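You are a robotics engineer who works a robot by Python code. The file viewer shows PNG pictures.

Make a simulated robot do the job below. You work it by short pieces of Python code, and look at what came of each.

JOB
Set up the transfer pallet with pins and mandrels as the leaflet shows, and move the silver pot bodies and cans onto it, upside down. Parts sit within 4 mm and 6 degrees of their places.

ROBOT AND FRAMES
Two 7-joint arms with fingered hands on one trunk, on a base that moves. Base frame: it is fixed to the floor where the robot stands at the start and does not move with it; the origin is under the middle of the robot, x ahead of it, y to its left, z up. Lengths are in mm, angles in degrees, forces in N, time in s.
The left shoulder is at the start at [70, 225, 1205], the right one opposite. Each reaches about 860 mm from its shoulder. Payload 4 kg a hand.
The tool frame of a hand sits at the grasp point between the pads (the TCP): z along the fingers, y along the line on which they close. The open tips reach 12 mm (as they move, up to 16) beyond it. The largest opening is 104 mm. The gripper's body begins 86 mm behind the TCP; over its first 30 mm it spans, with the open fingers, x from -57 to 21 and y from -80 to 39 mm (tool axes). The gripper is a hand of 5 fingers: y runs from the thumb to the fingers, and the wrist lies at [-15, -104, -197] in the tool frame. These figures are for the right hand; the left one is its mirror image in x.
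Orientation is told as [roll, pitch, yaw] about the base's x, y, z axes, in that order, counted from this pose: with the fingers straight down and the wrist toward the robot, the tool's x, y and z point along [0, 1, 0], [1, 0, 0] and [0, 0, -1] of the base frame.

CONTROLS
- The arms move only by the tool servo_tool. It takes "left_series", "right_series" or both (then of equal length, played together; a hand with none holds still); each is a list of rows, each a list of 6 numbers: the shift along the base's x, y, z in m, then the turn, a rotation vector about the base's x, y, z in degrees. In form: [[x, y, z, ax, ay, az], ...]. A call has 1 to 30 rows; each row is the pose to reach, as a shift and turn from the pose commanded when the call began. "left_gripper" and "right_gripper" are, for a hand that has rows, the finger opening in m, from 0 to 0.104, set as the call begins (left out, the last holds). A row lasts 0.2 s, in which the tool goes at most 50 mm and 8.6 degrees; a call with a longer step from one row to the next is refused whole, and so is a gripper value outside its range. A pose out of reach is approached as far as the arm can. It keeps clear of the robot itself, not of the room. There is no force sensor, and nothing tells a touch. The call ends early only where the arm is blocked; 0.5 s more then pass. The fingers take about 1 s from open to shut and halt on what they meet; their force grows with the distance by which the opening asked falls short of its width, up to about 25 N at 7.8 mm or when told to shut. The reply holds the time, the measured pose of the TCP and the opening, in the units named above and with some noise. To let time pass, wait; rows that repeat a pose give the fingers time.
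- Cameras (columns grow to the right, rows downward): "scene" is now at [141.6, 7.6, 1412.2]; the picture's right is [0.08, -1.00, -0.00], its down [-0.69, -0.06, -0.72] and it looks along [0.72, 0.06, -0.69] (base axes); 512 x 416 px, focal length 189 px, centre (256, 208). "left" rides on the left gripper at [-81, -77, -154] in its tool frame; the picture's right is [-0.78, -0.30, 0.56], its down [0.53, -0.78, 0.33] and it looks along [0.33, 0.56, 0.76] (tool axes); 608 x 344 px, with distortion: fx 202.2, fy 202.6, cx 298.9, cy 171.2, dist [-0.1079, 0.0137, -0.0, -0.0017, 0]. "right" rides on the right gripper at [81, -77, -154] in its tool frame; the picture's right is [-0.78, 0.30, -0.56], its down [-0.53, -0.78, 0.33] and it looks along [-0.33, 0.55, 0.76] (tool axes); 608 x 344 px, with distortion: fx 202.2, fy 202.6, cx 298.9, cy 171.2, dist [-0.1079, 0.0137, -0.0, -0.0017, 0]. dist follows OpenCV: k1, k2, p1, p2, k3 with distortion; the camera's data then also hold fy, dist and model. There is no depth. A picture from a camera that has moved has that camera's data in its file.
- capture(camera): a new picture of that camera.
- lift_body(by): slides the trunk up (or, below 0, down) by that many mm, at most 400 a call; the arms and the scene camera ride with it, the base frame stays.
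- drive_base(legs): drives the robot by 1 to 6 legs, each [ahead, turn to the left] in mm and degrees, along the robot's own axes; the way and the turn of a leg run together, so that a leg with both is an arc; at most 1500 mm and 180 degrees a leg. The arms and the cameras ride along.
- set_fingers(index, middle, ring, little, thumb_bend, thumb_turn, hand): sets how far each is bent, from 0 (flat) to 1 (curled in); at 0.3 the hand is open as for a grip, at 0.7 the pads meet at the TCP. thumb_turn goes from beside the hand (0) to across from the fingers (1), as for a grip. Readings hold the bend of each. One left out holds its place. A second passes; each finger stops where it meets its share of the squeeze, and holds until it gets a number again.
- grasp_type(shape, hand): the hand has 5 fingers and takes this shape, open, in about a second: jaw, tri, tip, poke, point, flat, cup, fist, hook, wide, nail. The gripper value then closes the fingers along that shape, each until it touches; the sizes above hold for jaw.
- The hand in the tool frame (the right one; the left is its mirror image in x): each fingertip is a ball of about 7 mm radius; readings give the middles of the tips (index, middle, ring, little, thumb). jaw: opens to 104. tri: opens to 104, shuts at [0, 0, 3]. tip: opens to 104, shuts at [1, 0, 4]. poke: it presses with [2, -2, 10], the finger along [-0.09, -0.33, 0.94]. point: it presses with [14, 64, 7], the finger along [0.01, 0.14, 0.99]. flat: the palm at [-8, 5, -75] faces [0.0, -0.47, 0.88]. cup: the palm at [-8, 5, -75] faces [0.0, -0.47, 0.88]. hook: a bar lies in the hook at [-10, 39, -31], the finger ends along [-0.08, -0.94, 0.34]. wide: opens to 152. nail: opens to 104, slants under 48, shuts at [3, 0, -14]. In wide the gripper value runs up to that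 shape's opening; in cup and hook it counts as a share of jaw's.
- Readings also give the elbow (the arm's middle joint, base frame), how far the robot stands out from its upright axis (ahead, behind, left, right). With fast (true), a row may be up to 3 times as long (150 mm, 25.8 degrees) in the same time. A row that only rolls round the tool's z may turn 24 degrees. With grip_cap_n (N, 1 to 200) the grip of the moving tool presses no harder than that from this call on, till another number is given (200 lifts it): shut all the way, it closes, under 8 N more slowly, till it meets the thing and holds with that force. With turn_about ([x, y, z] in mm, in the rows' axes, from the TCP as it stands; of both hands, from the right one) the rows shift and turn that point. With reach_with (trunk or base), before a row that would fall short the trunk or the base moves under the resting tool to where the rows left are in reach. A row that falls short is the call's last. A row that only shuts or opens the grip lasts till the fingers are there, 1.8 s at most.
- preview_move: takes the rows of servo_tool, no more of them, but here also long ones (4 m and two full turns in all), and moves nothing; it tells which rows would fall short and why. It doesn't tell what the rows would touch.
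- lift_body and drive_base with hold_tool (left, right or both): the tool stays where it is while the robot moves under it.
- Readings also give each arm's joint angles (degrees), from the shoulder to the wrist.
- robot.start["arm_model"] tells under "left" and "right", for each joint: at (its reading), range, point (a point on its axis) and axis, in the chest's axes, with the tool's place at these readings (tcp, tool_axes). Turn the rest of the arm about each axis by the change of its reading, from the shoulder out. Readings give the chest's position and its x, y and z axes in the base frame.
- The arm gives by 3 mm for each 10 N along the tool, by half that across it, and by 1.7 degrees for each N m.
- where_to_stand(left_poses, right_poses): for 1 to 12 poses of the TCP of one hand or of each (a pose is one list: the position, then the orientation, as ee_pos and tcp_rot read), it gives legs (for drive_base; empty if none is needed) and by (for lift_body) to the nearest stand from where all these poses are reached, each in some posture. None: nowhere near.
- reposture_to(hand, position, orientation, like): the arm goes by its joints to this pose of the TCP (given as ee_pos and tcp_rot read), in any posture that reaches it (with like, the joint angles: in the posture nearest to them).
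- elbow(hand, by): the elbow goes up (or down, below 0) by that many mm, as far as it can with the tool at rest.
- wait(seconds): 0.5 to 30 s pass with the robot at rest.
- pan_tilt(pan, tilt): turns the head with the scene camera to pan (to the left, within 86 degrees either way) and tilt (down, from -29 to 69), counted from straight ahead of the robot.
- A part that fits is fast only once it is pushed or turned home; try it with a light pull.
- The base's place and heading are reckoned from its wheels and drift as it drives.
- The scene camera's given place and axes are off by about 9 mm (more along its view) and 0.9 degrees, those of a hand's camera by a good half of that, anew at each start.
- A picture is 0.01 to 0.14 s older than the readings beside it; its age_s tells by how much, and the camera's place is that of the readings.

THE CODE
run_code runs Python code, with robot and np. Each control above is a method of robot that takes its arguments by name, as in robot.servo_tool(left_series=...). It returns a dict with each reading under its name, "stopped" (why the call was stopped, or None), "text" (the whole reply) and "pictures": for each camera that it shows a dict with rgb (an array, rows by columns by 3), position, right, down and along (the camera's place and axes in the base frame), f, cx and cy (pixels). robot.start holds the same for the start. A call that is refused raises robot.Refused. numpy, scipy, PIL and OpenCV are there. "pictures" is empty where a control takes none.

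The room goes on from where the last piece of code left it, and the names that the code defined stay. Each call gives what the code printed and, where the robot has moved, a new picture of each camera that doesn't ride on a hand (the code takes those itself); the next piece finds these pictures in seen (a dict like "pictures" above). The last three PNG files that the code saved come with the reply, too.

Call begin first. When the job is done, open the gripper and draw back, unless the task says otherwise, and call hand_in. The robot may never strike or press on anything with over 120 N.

Request:
begin()

```text
The code runs in /workdir/runs/start0.
t: 0.0
left_ee_pos: [610.6, 0.4, 1135.6]
left_tcp_rot: [0.0, 0.0, 0.0]
left_finger_gap: 104.0
left_shape: jaw
left_bend: [0.3, 0.3, 0.3, 0.3, 0.3, 0.97]
left_fingertips: [[-5.7, 58.0, 3.0], [11.4, 58.8, 4.2], [27.9, 59.7, 0.0], [43.0, 56.6, -19.3], [-0.4, -59.4, 1.7]]
left_joint angles: [90.1, 12.7, -67.0, 84.5, 52.6, -97.7, 61.8]
left_elbow: [395.3, 278.9, 1213.2]
right_ee_pos: [460.7, -398.7, 1180.1]
right_tcp_rot: [0.0, 0.0, 0.2]
right_finger_gap: 103.6
right_shape: jaw
right_bend: [0.3, 0.3, 0.3, 0.3, 0.3, 0.97]
right_fingertips: [[6.1, 58.2, 3.1], [-11.2, 59.0, 4.2], [-28.6, 58.4, -0.2], [-43.2, 57.2, -18.6], [0.3, -58.6, 2.2]]
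right_joint angles: [54.1, 67.8, -9.2, 113.5, 73.5, -106.3, 26.2]
right_elbow: [183.9, -528.9, 1145.4]
trunk travel left (down, up): [-700.0, 240.0]
robot x, y, heading: [0.8, 5.0, -0.1]
stands out: [687.0, 270.0, 353.0, 606.0]
chest position: [-0.4, -0.4, 1204.5]
chest axes: [[1.0, 0.0, -0.0002], [0.0, 1.0, 0.0002], [0.0002, -0.0002, 1.0]]
head pan, tilt: [4.9, 43.6]
at 0 s; pictures: scene
```

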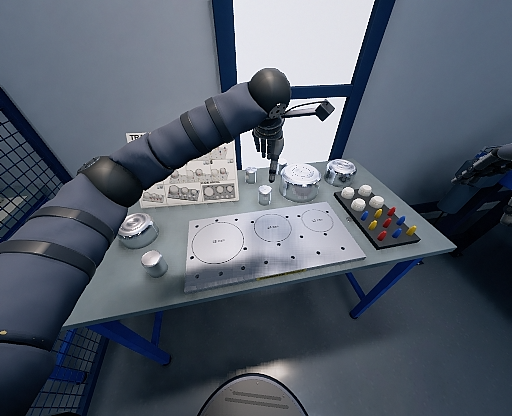

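```python
from PIL import Image
import cv2, os
print(robot.start.keys())
print(robot.start['arm_model'])
def save(p,name,scale=2):
    im=Image.fromarray(np.asarray(p['rgb']).astype(np.uint8))
    if scale!=1: im=im.resize((int(im.width*scale),int(im.height*scale)),Image.LANCZOS)
    im.save(name)
for c in ['scene','left','right']:
    r=robot.capture(camera=c)
    p=r['pictures'][c]
    print(c,{k:v for k,v in p.items() if k!='rgb'})
    save(p,c+'.png',2.5 if c=='scene' else 2)
```

```text
dict_keys(['stopped', 'text', 't', 'left_ee_pos', 'left_tcp_rot', 'left_finger_gap', 'left_shape', 'left_bend', 'left_fingertips', 'left_joint angles', 'left_elbow', 'right_ee_pos', 'right_tcp_rot', 'right_finger_gap', 'right_shape', 'right_bend', 'right_fingertips', 'right_joint angles', 'right_elbow', 'trunk travel left (down, up)', 'robot x, y, heading', 'stands out', 'chest position', 'chest axes', 'head pan, tilt', 'pictures', 'arm_model'])
{'left': {'at': [90.07, 12.65, -67.0, 84.49, 52.6, -97.71, 61.77], 'range': [[-66.0, 170.0], [-23.0, 147.0], [-147.0, 147.0], [2.0, 144.0], [-164.0, 164.0], [-115.0, 115.0], [-172.0, 172.0]], 'point': [[69.8, 155.2, 0.1], [69.8, 225.2, 0.0], [166.4, 246.9, 0.2], [395.8, 279.5, 8.3], [444.0, 199.0, 46.2], [505.9, 15.0, 128.3], [539.0, 15.0, 84.4]], 'axis': [[0.0, -1.0, 0.0002], [-0.0014, 0.0002, 1.0], [-0.9757, -0.219, -0.0013], [0.0869, -0.3814, -0.9203], [-0.2938, 0.8729, -0.3895], [-0.7035, -0.4733, -0.5302], [-0.6019, 0.0001, 0.7986]], 'slides': [False, False, False, False, False, False, False], 'tcp': [610.4, 0.0, -68.9], 'tool_axes': [[-0.0002, 1.0, -0.0003], [1.0, 0.0002, 0.0001], [0.0001, -0.0003, -1.0]]}, 'right': {'at': [54.08, 67.76, -9.18, 113.46, 73.54, -106.31, 26.18], 'range': [[-66.0, 170.0], [-23.0, 147.0], [-147.0, 147.0], [2.0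, 144.0], [-164.0, 164.0], [-115.0, 115.0], [-172.0, 172.0]], 'point': [[69.8, -154.8, 0.1], [69.8, -224.8, 0.1], [100.1, -316.4, -21.9], [184.9, -529.0, -58.9], [247.6, -503.5, 16.4], [356.9, -414.1, 172.9], [390.0, -414.1, 128.9]], 'axis': [[0.0, -1.0, 0.0002], [-0.5866, -0.0001, -0.8099], [0.3066, -0.9256, -0.2219], [-0.6465, -0.3736, 0.6652], [0.5188, 0.4241, 0.7423], [0.3534, -0.897, 0.2655], [0.6015, 0.0005, -0.7989]], 'slides': [False, False, False, False, False, False, False], 'tcp': [461.3, -399.0, -24.4], 'tool_axes': [[-0.0011, 1.0, -0.0001], [1.0, 0.0011, -0.0004], [-0.0004, -0.0001, -1.0]]}}
scene {'position': array([ 141.6,    7.6, 1412.2]), 'right': array([ 8.470e-02, -9.964e-01, -2.000e-04]), 'down': array([-0.6872, -0.0583, -0.7241]), 'along': array([ 0.7215,  0.0615, -0.6897]), 'f': 189.4, 'cx': 256.0, 'cy': 208.0, 'age_s': 0.033}
left {'position': array([ 533.3,  -81.5, 1289.1]), 'right': array([-0.2949, -0.7768, -0.5564]), 'down': array([-0.7775,  0.5335, -0.3328]), 'along': array([ 0.5554,  0.3345, -0.7613]), 'f': 202.2, 'cx': 298.9, 'cy': 171.2, 'fy': 202.6, 'dist': array([-0.1079,  0.0137, -0.    , -0.0017,  0.    ]), 'model': 'radial', 'age_s': 0.036}
right {'position': array([ 383.3, -318.4, 1334.2]), 'right': array([ 0.2965, -0.7762,  0.5564]), 'down': array([-0.7773, -0.5346, -0.3316]), 'along': array([ 0.5548, -0.3342, -0.7619]), 'f': 202.2, 'cx': 298.9, 'cy': 171.2, 'fy': 202.6, 'dist': array([-0.1079,  0.0137, -0.    , -0.0017,  0.    ]), 'model': 'radial', 'age_s': 0.046}
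at 0 s; pictures: scene.png, left.png, right.png
```

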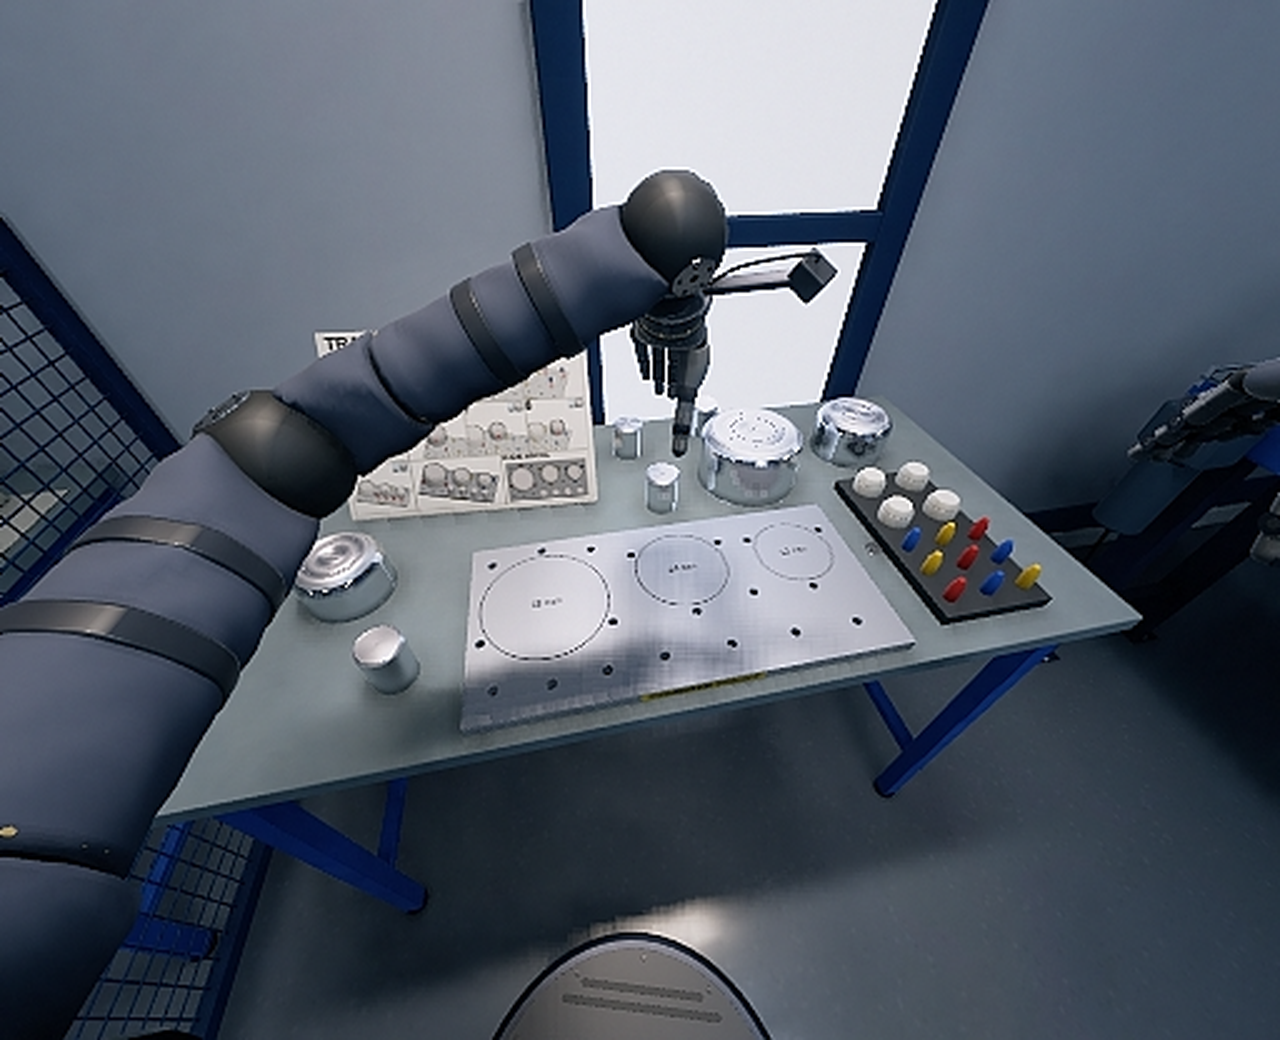

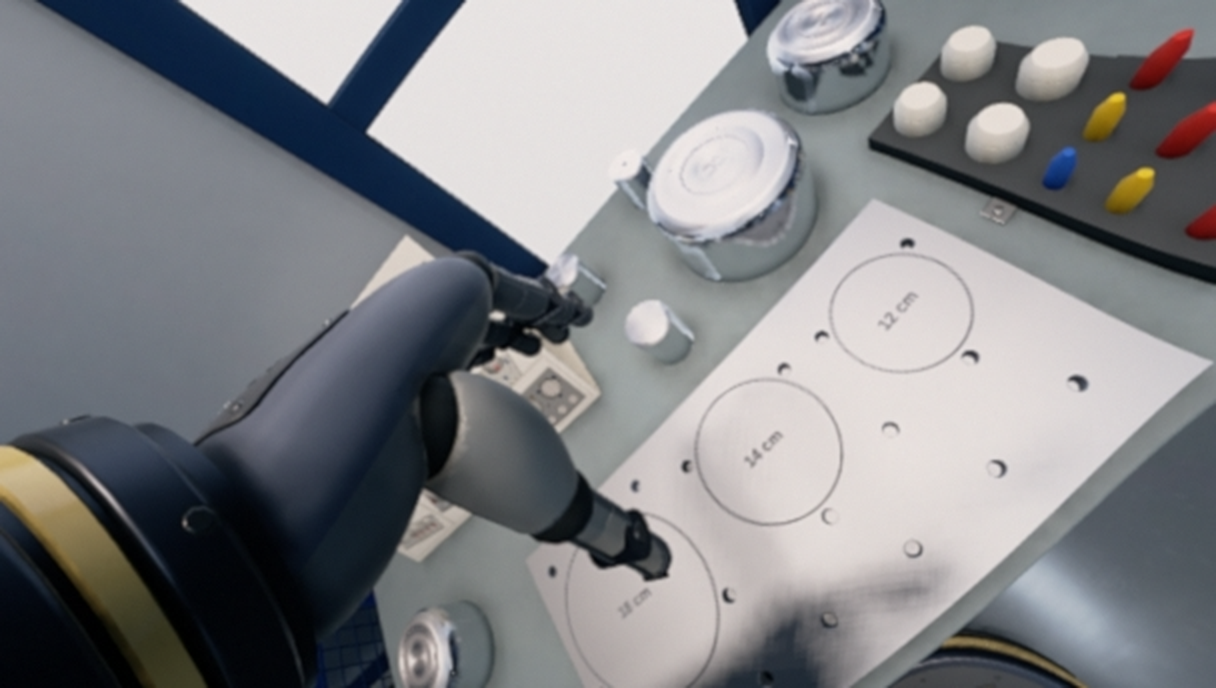

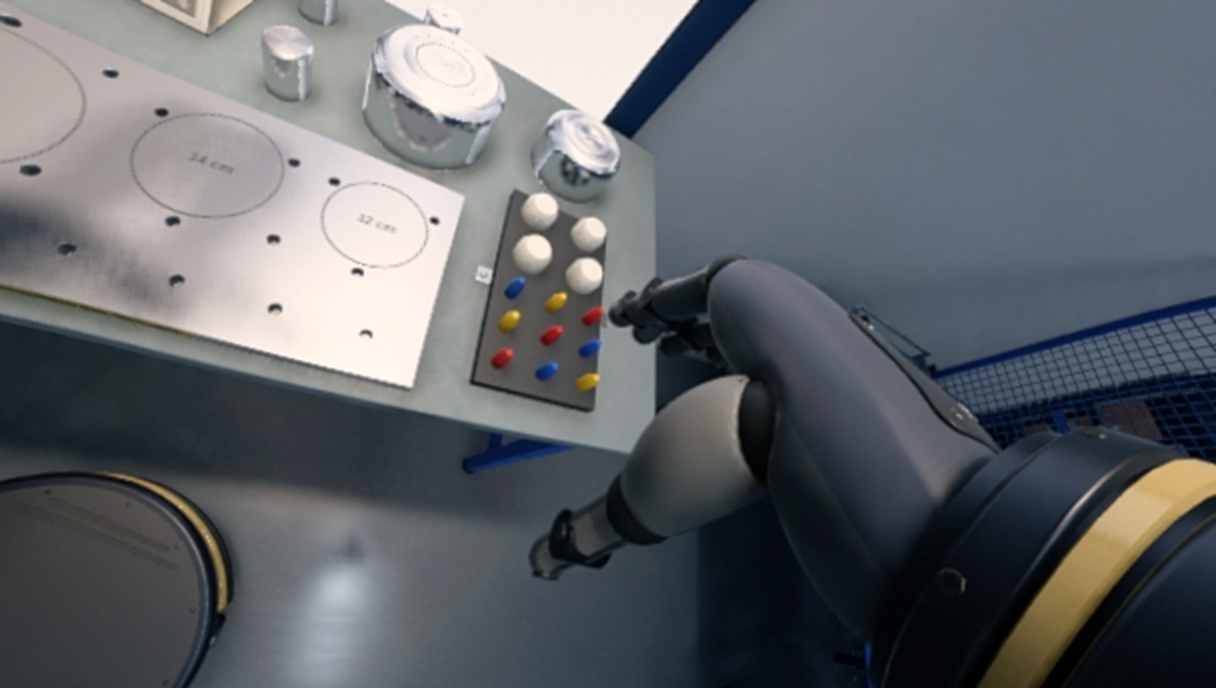

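```python
from scipy.spatial.transform import Rotation as Rot
np.set_printoptions(precision=2,suppress=True,linewidth=160)
R0=np.array([[0,1,0],[1,0,0],[0,0,-1.]]).T
def rpy2R(rpy): return Rot.from_euler('xyz',rpy,degrees=True).as_matrix()@R0
def R2rpy(R): return Rot.from_matrix(R@R0.T).as_euler('xyz',degrees=True)
def camR(p): return np.array([p['right'],p['down'],p['along']]).T
def Kof(p): return np.array([[p['f'],0,p['cx']],[0,p.get('fy',p['f']),p['cy']],[0,0,1.]])
def distof(p): return np.array(p.get('dist',np.zeros(5)),float)
def ray(p,uv):
    uv=np.array(uv,float).reshape(-1,1,2)
    n=cv2.undistortPointsIter(uv,Kof(p),distof(p),None,None,(cv2.TERM_CRITERIA_COUNT|cv2.TERM_CRITERIA_EPS,100,1e-9)).reshape(-1,2)
    d=np.c_[n,np.ones(len(n))]@camR(p).T
    d/=np.linalg.norm(d,axis=1)[:,None]
    return d[0] if len(d)==1 else d
def proj(p,X):
    X=np.array(X,float); one=X.ndim==1
    Xc=(X.reshape(-1,3)-p['position'])@camR(p)
    n=Xc[:,:2]/Xc[:,2:3]; k=distof(p); r2=(n**2).sum(1)
    f=1+k[0]*r2+k[1]*r2**2+k[4]*r2**3
    x=n[:,0]*f+2*k[2]*n[:,0]*n[:,1]+k[3]*(r2+2*n[:,0]**2)
    y=n[:,1]*f+k[2]*(r2+2*n[:,1]**2)+2*k[3]*n[:,0]*n[:,1]
    uv=np.c_[x*p['f']+p['cx'],y*p.get('fy',p['f'])+p['cy']]
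    return uv[0] if one else uv
def onz(p,uv,z):
    d=ray(p,uv); o=np.array(p['position'])
    if d.ndim==1: return o+d*(z-o[2])/d[2]
    return o+d*((z-o[2])/d[:,2])[:,None]
def tri(obs):
    A=np.zeros((3,3));b=np.zeros(3)
    for p,uv in obs:
        d=ray(p,uv);M=np.eye(3)-np.outer(d,d);A+=M;b+=M@p['position']
    X=np.linalg.solve(A,b)
    return X,[float(np.round(np.linalg.norm(proj(p,X)-uv),1)) for p,uv in obs]
def cap(c):
    r=robot.capture(camera=c); p=r['pictures'][c]; p['r']={k:v for k,v in r.items() if k not in('pictures','text')}
    return p
S0=cap('scene');L0=cap('left');Rr0=cap('right')
print(S0['r'].keys())
for s,l,r in [((818,529),(908,243),(434,220)),((856,621),(1077,383),(366,334)),((696,611),(829,516),(173,221)),((612,621),(728,595),(30,170))]:
    print(tri([(S0,np.array(s)/2.5),(L0,np.array(l)/2),(Rr0,np.array(r)/2)]))
for s in [(155,818),(1140,620),(880,397),(355,520),(597,503),(462,728),(913,644),(822,506),(472,552)]:
    print(s,onz(S0,np.array(s)/2.5,850))
```

```text
dict_keys(['stopped', 'taken'])
(array([ 723.48, -241.33,  871.04]), [2.4, 3.9, 3.2])
(array([ 545.9 , -261.44,  867.63]), [2.5, 5.9, 3.4])
(array([543.  , -40.82, 863.51]), [1.5, 3.4, 3.1])
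(array([514.35,  75.28, 863.12]), [0.9, 2.4, 2.6])
(155, 818) [240.89 520.81 850.  ]
(1140, 620) [ 585.72 -661.42  850.  ]
(880, 397) [1198.25 -472.45  850.  ]
(355, 520) [688.26 546.69 850.  ]
(597, 503) [767.16 138.12 850.  ]
(462, 728) [357.94 236.6  850.  ]
(913, 644) [ 519.01 -330.09  850.  ]
(822, 506) [ 792.97 -261.37  850.  ]
(472, 552) [632.58 320.52 850.  ]
at 0 s; pictures: none, as the robot has not moved
```

```python
import time
ST={}
def upd(r):
    global ST
    ST={k:v for k,v in r.items() if k not in('pictures',)}
    return r
def rd():
    return upd(robot.wait(seconds=0.5))
def pose(h):
    return np.array(ST[h+'_ee_pos'],float),rpy2R(ST[h+'_tcp_rot'])
for i in range(4):
    r=rd(); print(r['left_ee_pos'],r['left_tcp_rot'],r['right_ee_pos'],r['right_tcp_rot'],r['robot x, y, heading'],r['chest position'])
CAMT={'left':(np.array([-81,-77,-154.]),np.array([[-0.78,-0.30,0.56],[0.53,-0.78,0.33],[0.33,0.56,0.76]]).T),
'right':(np.array([81,-77,-154.]),np.array([[-0.78,0.30,-0.56],[-0.53,-0.78,0.33],[-0.33,0.55,0.76]]).T)}
for h,p in(('left',L0),('right',Rr0)):
    P,R=pose(h)
    print(R.T@(p['position']-P),'\n',R.T@camR(p))
    CAMT[h]=(R.T@(p['position']-P),R.T@camR(p))
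def rows_between(P0,Ra,P1,Rb,step=40,astep=7,n=None):
    rv=Rot.from_matrix(Rb@Ra.T).as_rotvec(degrees=True); d=np.array(P1,float)-P0
    if n is None: n=int(max(1,np.ceil(np.linalg.norm(d)/step),np.ceil(np.linalg.norm(rv)/astep)))
    return [list(d*(i/n)/1000)+list(rv*i/n) for i in range(1,n+1)]
def preview(h,P1,R1):
    P,R=pose(h)
    rows=rows_between(P,R,P1,R1,48,8.4)
    if len(rows)>30: rows=rows_between(P,R,P1,R1,n=30)
    r=robot.preview_move(**{h+'_series':[[float(x) for x in q] for q in rows]})
    return r['text']
def toolpose_for_cam(h,cpos,target,roll=0):
    a=np.array(target,float)-cpos;a/=np.linalg.norm(a)
    rt=np.cross(a,[0,0,1.]);rt/=np.linalg.norm(rt);dn=np.cross(a,rt)
    C=np.array([rt,dn,a]).T@Rot.from_euler('z',roll,degrees=True).as_matrix()
    R=C@CAMT[h][1].T
    u,s,vt=np.linalg.svd(R);R=u@vt
    return np.array(cpos)-R@CAMT[h][0],R
for roll in(-60,-30,0,30,60):
    P,R=toolpose_for_cam('left',np.array([530,290,1130.]),[770,350,980],roll)
    print(roll,P,R2rpy(R)); print(preview('left',P,R))
```

```text
[610.6, 0.4, 1135.7] [0.0, 0.0, 0.0] [460.7, -398.7, 1180.2] [0.0, 0.0, 0.2] [0.8, 5.0, -0.1] [-0.4, -0.4, 1204.5]
[610.6, 0.4, 1135.6] [0.0, 0.0, 0.0] [460.7, -398.7, 1180.2] [0.0, 0.0, 0.2] [0.8, 5.0, -0.1] [-0.4, -0.4, 1204.5]
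[610.6, 0.4, 1135.7] [0.0, 0.0, 0.0] [460.7, -398.7, 1180.2] [0.0, 0.0, 0.2] [0.8, 5.0, -0.1] [-0.4, -0.4, 1204.5]
[610.6, 0.4, 1135.7] [0.0, 0.0, 0.0] [460.7, -398.7, 1180.2] [0.0, 0.0, 0.2] [0.8, 5.0, -0.1] [-0.4, -0.4, 1204.5]
[ -81.9  -77.3 -153.4] 
 [[-0.78  0.53  0.33]
 [-0.29 -0.78  0.56]
 [ 0.56  0.33  0.76]]
[  80.57  -77.12 -154.  ] 
 [[-0.78 -0.53 -0.34]
 [ 0.29 -0.78  0.55]
 [-0.56  0.33  0.76]]
-60 [ 683.2   297.92 1017.39] [-82.71  10.01  70.5 ]
every row is in reach
left fingertips at the last pose, as now bent (base frame): [[706.0, 351.0, 1013.0], [704.0, 349.0, 996.0], [698.0, 350.0, 980.0], [677.0, 352.0, 968.0], [666.0, 242.0, 1028.0]]
-30 [ 673.84  309.05 1006.87] [-65.88  -9.31  54.78]
every row is in reach
left fingertips at the last pose, as now bent (base frame): [[711.0, 352.0, 1021.0], [708.0, 358.0, 1005.0], [701.0, 367.0, 992.0], [681.0, 379.0, 985.0], [642.0, 260.0, 997.0]]
0 [ 667.54  325.48 1003.36] [-42.83 -22.14  32.6 ]
every row is in reach
left fingertips at the last pose, as now bent (base frame): [[716.0, 348.0, 1027.0], [714.0, 361.0, 1016.0], [709.0, 376.0, 1009.0], [693.0, 394.0, 1011.0], [623.0, 295.0, 980.0]]
30 [ 665.98  342.8  1007.78] [-15.05 -24.45   5.61]
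every row is in reach
left fingertips at the last pose, as now bent (base frame): [[720.0, 341.0, 1031.0], [721.0, 357.0, 1026.0], [721.0, 375.0, 1026.0], [710.0, 393.0, 1038.0], [613.0, 336.0, 982.0]]
60 [ 669.57  356.37 1018.96] [ 10.37 -15.24 -18.99]
every row is in reach
left fingertips at the last pose, as now bent (base frame): [[722.0, 332.0, 1031.0], [728.0, 348.0, 1033.0], [732.0, 363.0, 1040.0], [728.0, 377.0, 1060.0], [616.0, 374.0, 1002.0]]
at 2 s; pictures: scene
```

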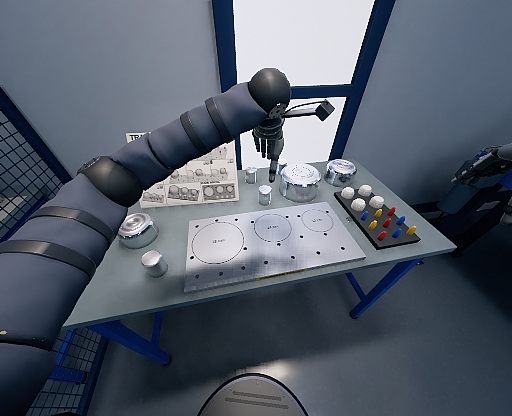

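```python
CMD={h:pose(h) for h in('left','right')}
def fl(rows): return [[float(x) for x in q] for q in rows]
def run_rows(h,poses,grip=None,verbose=True,**kw):
    # poses: list of absolute (P,R)
    r=None
    for i in range(0,len(poses),30):
        ch=poses[i:i+30]; P0,Ra=CMD[h]
        rows=[list((np.array(P)-P0)/1000)+list(Rot.from_matrix(R@Ra.T).as_rotvec(degrees=True)) for P,R in ch]
        a={h+'_series':fl(rows)}
        if grip is not None: a[h+'_gripper']=float(grip)/1000
        a.update(kw)
        r=upd(robot.servo_tool(**a))
        CMD[h]=(np.array(ch[-1][0],float),ch[-1][1])
        P,R=pose(h); e=P-CMD[h][0]; ea=Rot.from_matrix(R@CMD[h][1].T).as_rotvec(degrees=True)
        if r['stopped'] or np.linalg.norm(e)>8:
            print('STOP/ERR',r['stopped'],e,ea); print(r['text']); CMD[h]=pose(h); return r
    if verbose: print(h,'at',P,R2rpy(R),'err',e,ea,'gap',r[h+'_finger_gap'])
    return r
def interp(P0,Ra,P1,Rb,step=40,astep=7):
    rv=Rot.from_matrix(Rb@Ra.T).as_rotvec(); d=np.array(P1,float)-P0
    n=int(max(1,np.ceil(np.linalg.norm(d)/step-1e-6),np.ceil(np.degrees(np.linalg.norm(rv))/astep)))
    return [(P0+d*i/n,Rot.from_rotvec(rv*i/n).as_matrix()@Ra) for i in range(1,n+1)]
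def move(h,P=None,R=None,grip=None,step=40,astep=7,**kw):
    P0,Ra=CMD[h]
    if P is None:P=P0
    if R is None:R=Ra
    R=np.array(R,float)
    if R.ndim==1:R=rpy2R(R)
    return run_rows(h,interp(P0,Ra,P,R,step,astep),grip,**kw)
P,R=toolpose_for_cam('left',np.array([450,300,1200.]),[770,480,1000],0)
print(P,R2rpy(R),preview('left',P,R))
r=move('left',P,R)
print(r['text'])
L1=cap('left');save(L1,'l.png',2.5)
```

```text
[ 578.25  373.36 1080.06] [-43.76 -24.65  48.29] every row is in reach
left fingertips at the last pose, as now bent (base frame): [[618.0, 407.0, 1106.0], [613.0, 420.0, 1095.0], [605.0, 433.0, 1088.0], [584.0, 446.0, 1090.0], [544.0, 332.0, 1054.0]]
left at [ 577.6  372.1 1080.8] [-43.6 -24.7  48.3] err [-0.65 -1.26  0.74] [0.13 0.07 0.07] gap 103.6
t: 4.6
left_ee_pos: [577.6, 372.1, 1080.8]
left_tcp_rot: [-43.6, -24.7, 48.3]
left_finger_gap: 103.6
left_shape: jaw
left_bend: [0.3, 0.3, 0.3, 0.3, 0.3, 0.97]
left_fingertips: [[-5.7, 58.0, 3.0], [11.4, 58.8, 4.2], [27.9, 59.7, 0.0], [43.0, 56.6, -19.3], [-0.4, -59.4, 1.7]]
left_joint angles: [46.6, 82.2, -53.0, 125.6, 10.2, -56.0, 121.9]
left_elbow: [123.6, 550.5, 1171.9]
right_ee_pos: [461.2, -399.0, 1179.7]
right_tcp_rot: [0.0, 0.1, 0.2]
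right_finger_gap: 103.6
right_shape: jaw
right_bend: [0.3, 0.3, 0.3, 0.3, 0.3, 0.97]
right_fingertips: [[6.1, 58.2, 3.1], [-11.2, 59.0, 4.2], [-28.6, 58.4, -0.2], [-43.2, 57.2, -18.6], [0.3, -58.6, 2.2]]
right_joint angles: [54.5, 67.6, -9.4, 113.3, 73.5, -106.6, 26.1]
right_elbow: [187.7, -531.7, 1145.7]
left joints allow a turn about the tool's z of: [50.0, -100.0]
trunk travel left (down, up): [-700.0, 240.0]
robot x, y, heading: [0.8, 5.0, -0.1]
stands out: [627.0, 270.0, 621.0, 606.0]
chest position: [-0.3, 0.1, 1203.0]
chest axes: [[1.0, 0.0, -0.0005], [0.0, 1.0, 0.0003], [0.0005, -0.0003, 1.0]]
head pan, tilt: [4.9, 43.6]
at 5 s; pictures: scene, l.png
```

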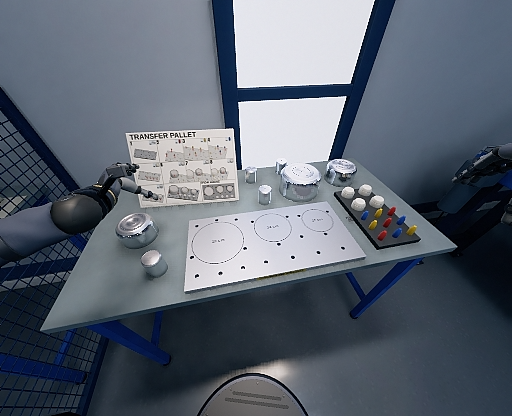

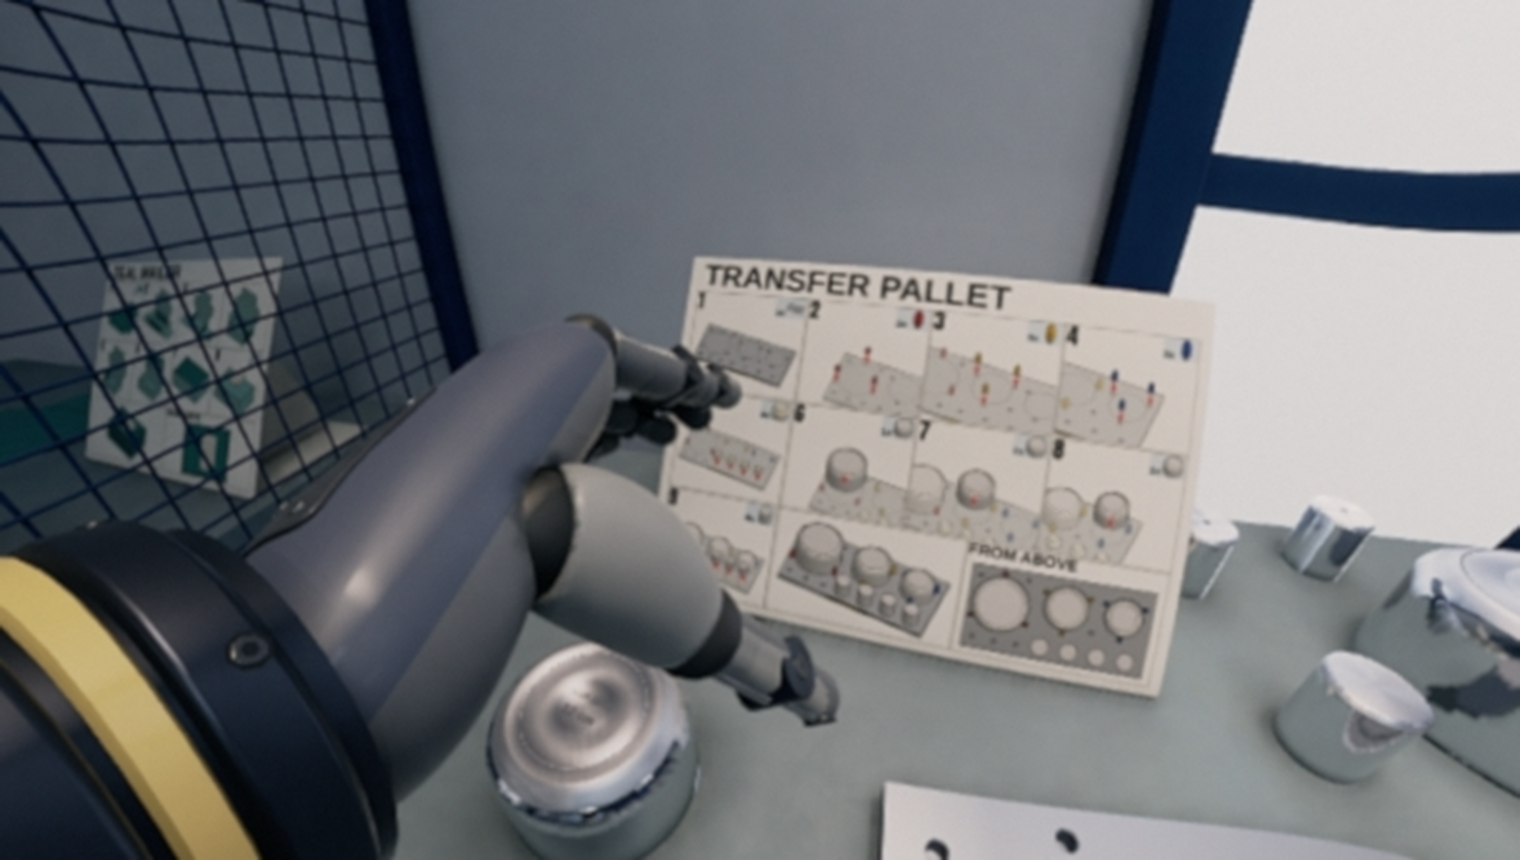

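```python
S1=cap('scene')
def crop(p,box,name,scale=6,grid=0):
    im=Image.fromarray(np.asarray(p['rgb']).astype(np.uint8)).crop(box)
    im=im.resize((int(im.width*scale),int(im.height*scale)),Image.BICUBIC)
    if name: im.save(name)
    return im
crop(S1,(100,110,280,290),'a.png',6)
crop(S1,(230,140,440,280),'b.png',6)
for s,l in [((125.5,133),(695,257)),((233.5,128),(1214,303)),((238.5,200.5),(1158,695)),((189,220.5),(885,783))]:
    print(tri([(S1,np.array(s)),(L1,np.array(l)/2.5)]))
```

```text
(array([ 795.82,  544.88, 1128.43]), [0.5, 0.7])
(array([ 904.31,  163.65, 1119.92]), [0.5, 1.0])
(array([758.04, 135.28, 869.02]), [1.5, 3.6])
(array([611.58, 301.63, 879.54]), [1.1, 2.8])
at 5 s; pictures: a.png, b.png
```

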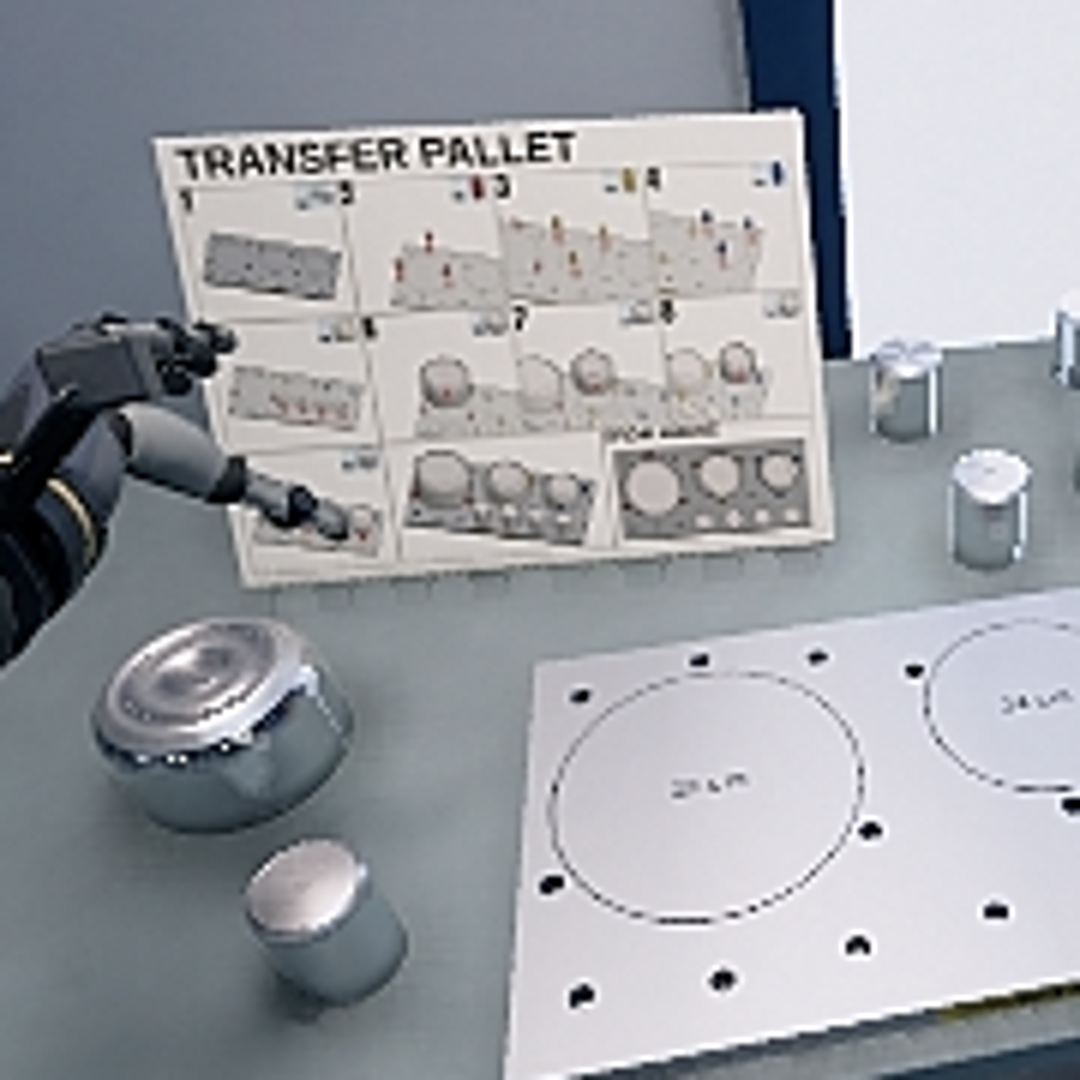

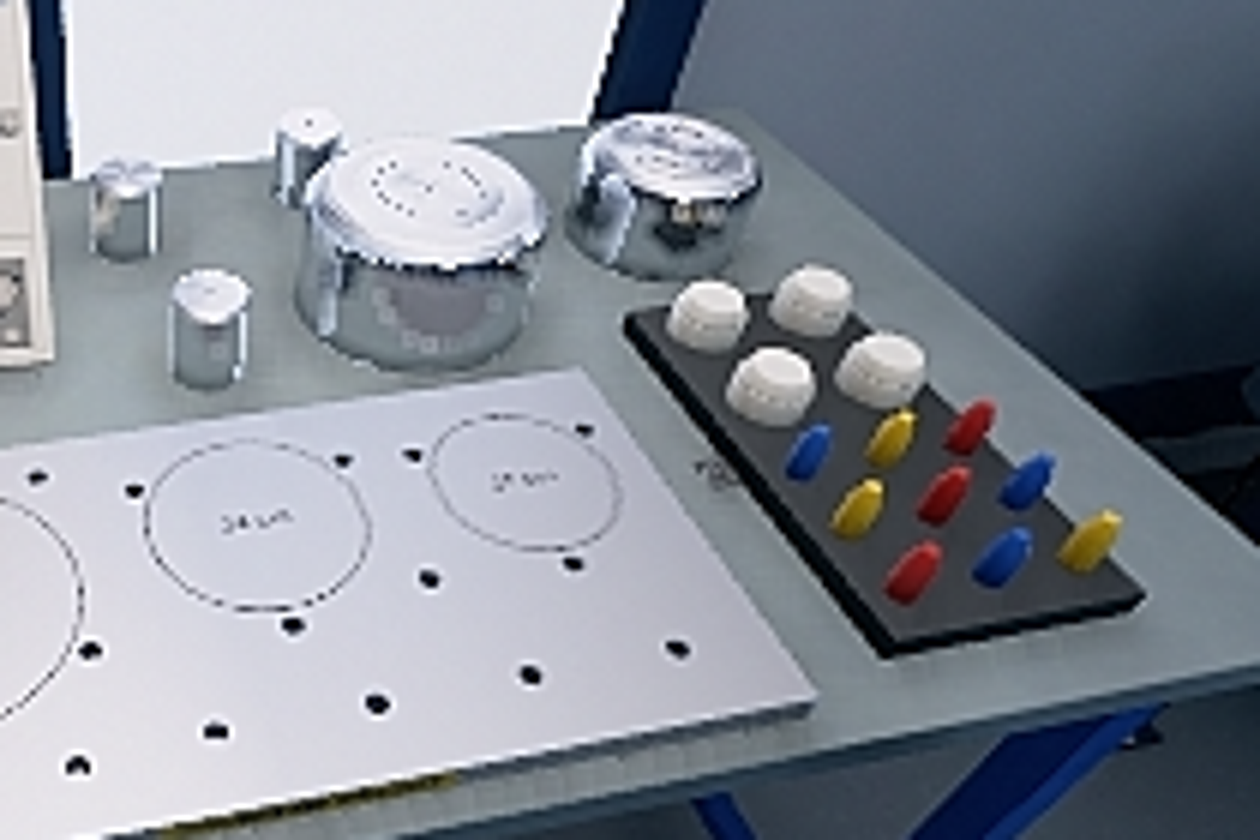

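```python
LTL=np.array([795.8,544.9,1128.4]);LTR=np.array([904.3,163.7,1120]);LBR=np.array([758,135.3,869.])
lu=(LTR-LTL);LW=np.linalg.norm(lu);lu/=LW
lv=LBR-LTR;lv-=lu*(lv@lu);LH=np.linalg.norm(lv);lv/=LH
ln=np.cross(lv,lu); print(LW,LH,lu,lv,ln)
def handpts(h,P,R,box=((-58,-68,-129),(24,74,11))):
    s=1 if h=='right' else -1
    pts=[(s*x,y,z) for x in(box[0][0],box[1][0]) for y in(box[0][1],box[1][1]) for z in(box[0][2],box[1][2])]
    pts+=[(s*81,-77,-154),(-s*15,-104,-197)]
    return np.array(pts)@R.T+P
fist=((-58,-52,-129),(28,41,-12))
r=upd(robot.grasp_type(shape='fist',hand='left'))
for (a,b) in[(100,90),(300,90),(100,200),(300,200)]:
    T=LTL+lu*a+lv*b
    c=T+ln*215
    P,R=toolpose_for_cam('left',c,T-lu*70,0)
    hp=handpts('left',P,R,fist)
    print(P,R2rpy(R),((hp-LTL)@ln).min(),hp[:,2].min(),preview('left',P,R)[:100])
```

```text
396.42937580355976 291.8154977904202 [ 0.27 -0.96 -0.02] [-0.49 -0.12 -0.86] [-0.83 -0.25  0.51]
[ 718.43  475.21 1038.46] [-43.78 -24.73  56.17] 23.474377660143457 988.1263962089565 every row is in reach
left fingertips at the last pose, as now bent (base frame): [[679.0, 475.0, 10
[ 773.16  282.89 1034.22] [-43.78 -24.73  56.17] 23.474377660143606 983.8885669699032 every row is in reach
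left fingertips at the last pose, as now bent (base frame): [[733.0, 283.0, 10
[664.04 461.82 943.79] [-43.78 -24.73  56.17] 23.47437766014343 893.4526024315868 every row is in reach
left fingertips at the last pose, as now bent (base frame): [[624.0, 462.0, 98
[718.78 269.5  939.55] [-43.78 -24.73  56.17] 23.47437766014352 889.2147731925336 every row is in reach
left fingertips at the last pose, as now bent (base frame): [[679.0, 269.0, 97
at 6 s; pictures: scene
```

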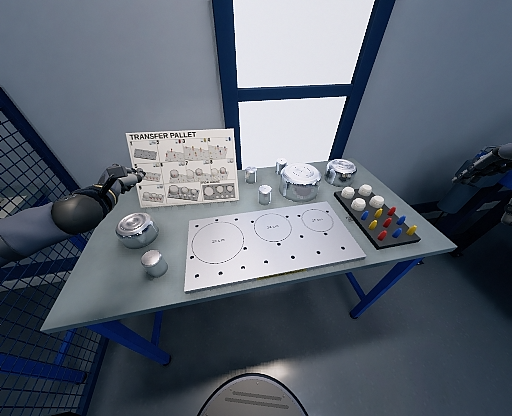

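```python
def rectify(p,O,u,v,W,H,s=3,a0=0,b0=0):
    a,b=np.meshgrid(np.arange(int(W*s))/s+a0,np.arange(int(H*s))/s+b0)
    X=O+a[...,None]*u+b[...,None]*v
    uv=proj(p,X.reshape(-1,3)).reshape(a.shape+(2,)).astype(np.float32)
    return cv2.remap(np.asarray(p['rgb']).astype(np.uint8),uv[...,0],uv[...,1],cv2.INTER_CUBIC)
def capavg(c,n=4):
    ps=[cap(c) for i in range(n)]
    p=ps[-1]; p['rgb']=np.mean([q['rgb'] for q in ps],0).round().astype(np.uint8); return p
LV=[]
for i,(a,b) in enumerate([(100,90),(290,100)]):
    T=LTL+lu*a+lv*b
    P,R=toolpose_for_cam('left',T+ln*225,T-lu*70,0)
    move('left',P,R); rd()
    p=capavg('left');LV.append(p)
    Image.fromarray(rectify(p,LTL,lu,lv,420,310,3.3,-10,-10)).save(f'lf{i}.png')
```

```text
left at [ 710.6  469.9 1044.5] [-43.7 -24.5  55. ] err [-0.63 -0.94  1.34] [-0.05  0.07 -0.29] gap 96.1
left at [ 758.1  285.  1029.4] [-43.4 -24.5  55.1] err [-0.19 -1.92 -1.13] [ 0.1   0.3  -0.07] gap 96.1
at 10 s; pictures: scene, lf0.png, lf1.png
```

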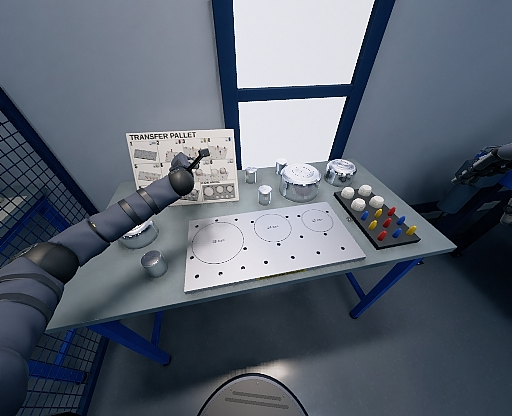

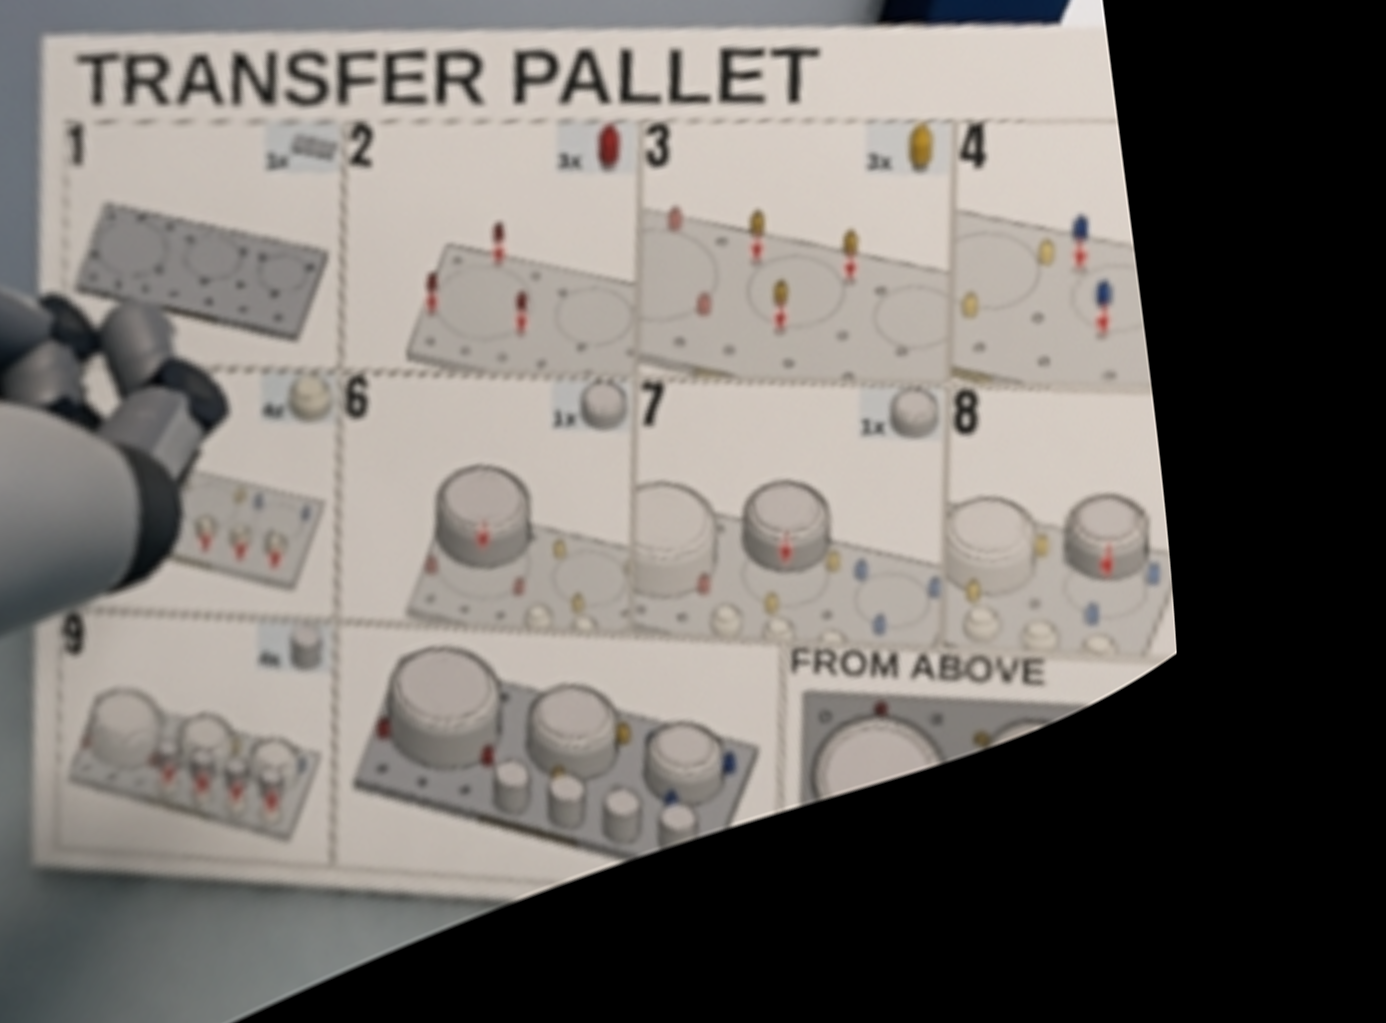

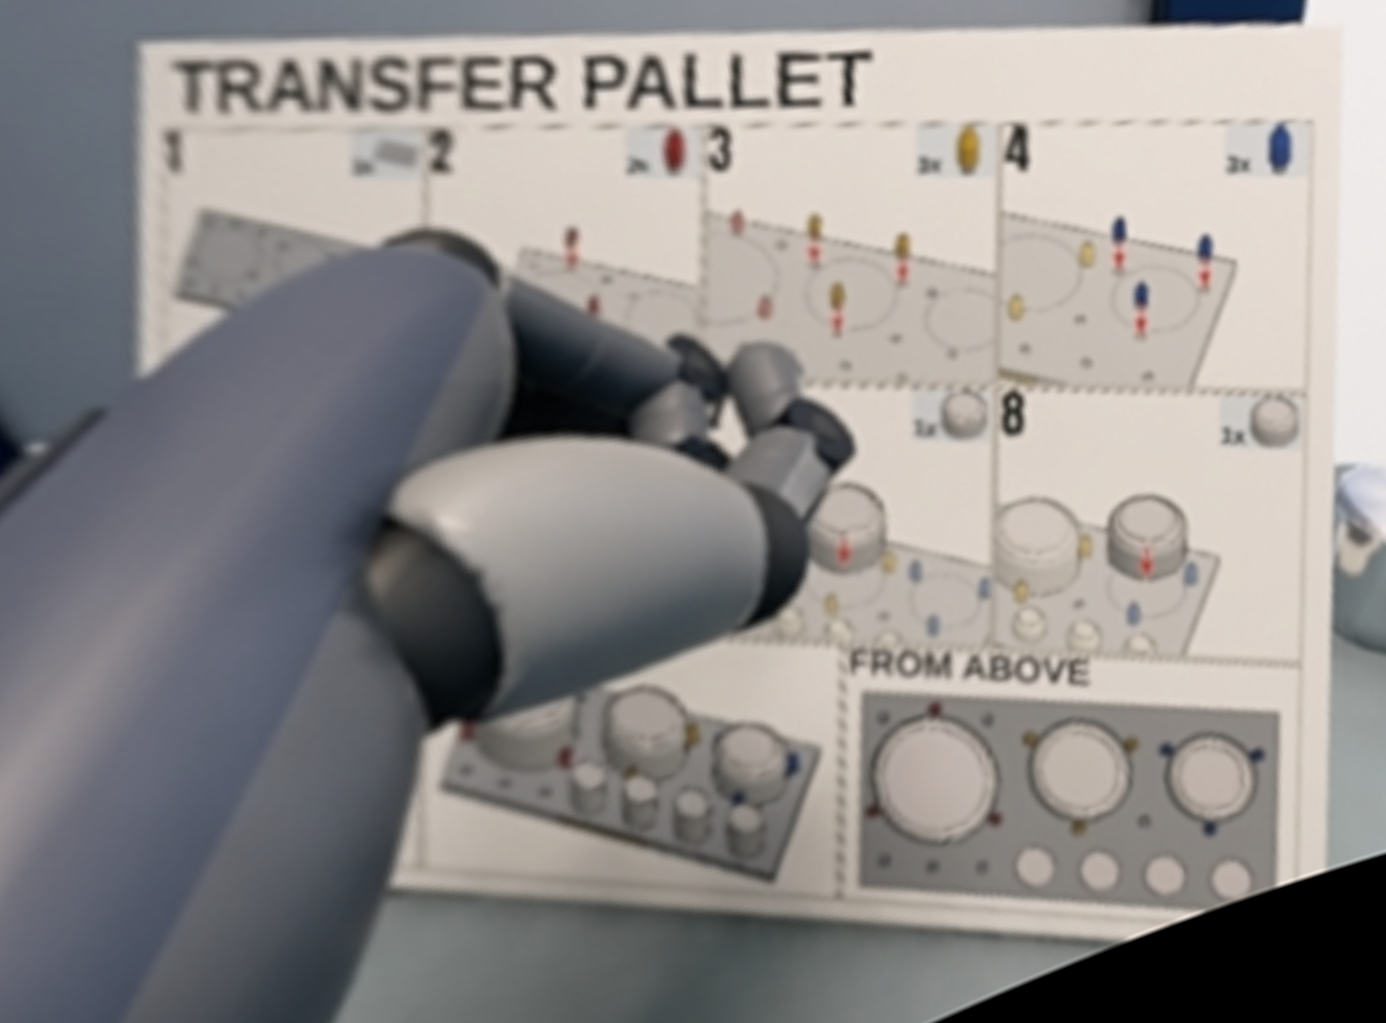

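```python
move('left',[600,260,1130],[-20,-10,30])
move('left',[500,300,1150],[0,0,0])
r=upd(robot.grasp_type(shape='jaw',hand='left'))
r=upd(robot.pan_tilt(pan=10,tilt=69))
S2=cap('scene');save(S2,'a.png',2.5)
L2=cap('left');save(L2,'l.png',2)
for yaw in (90,120,150):
    print(preview('right',np.array([420,-400,1150.]),rpy2R([0,0,yaw]))[:300])
```

```text
left at [ 598.5  259.5 1131.3] [-19.8 -10.2  30.1] err [-1.5 -0.5  1.3] [ 0.27 -0.07  0.14] gap 96.1
left at [ 499.2  297.4 1150.6] [0.  0.1 0.2] err [-0.8 -2.6  0.6] [-0.   0.1  0.2] gap 96.1
every row is in reach
right fingertips at the last pose, as now bent (base frame): [[414.0, -343.0, 1147.0], [431.0, -342.0, 1146.0], [448.0, -342.0, 1150.0], [463.0, -344.0, 1169.0], [419.0, -460.0, 1148.0]]
every row is in reach
right fingertips at the last pose, as now bent (base frame): [[385.0, -353.0, 1147.0], [400.0, -344.0, 1146.0], [414.0, -335.0, 1150.0], [428.0, -330.0, 1169.0], [449.0, -452.0, 1148.0]]
every row is in reach
right fingertips at the last pose, as now bent (base frame): [[366.0, -377.0, 1147.0], [374.0, -361.0, 1146.0], [383.0, -347.0, 1150.0], [392.0, -335.0, 1169.0], [471.0, -430.0, 1148.0]]
at 17 s; pictures: scene, a.png, l.png
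```

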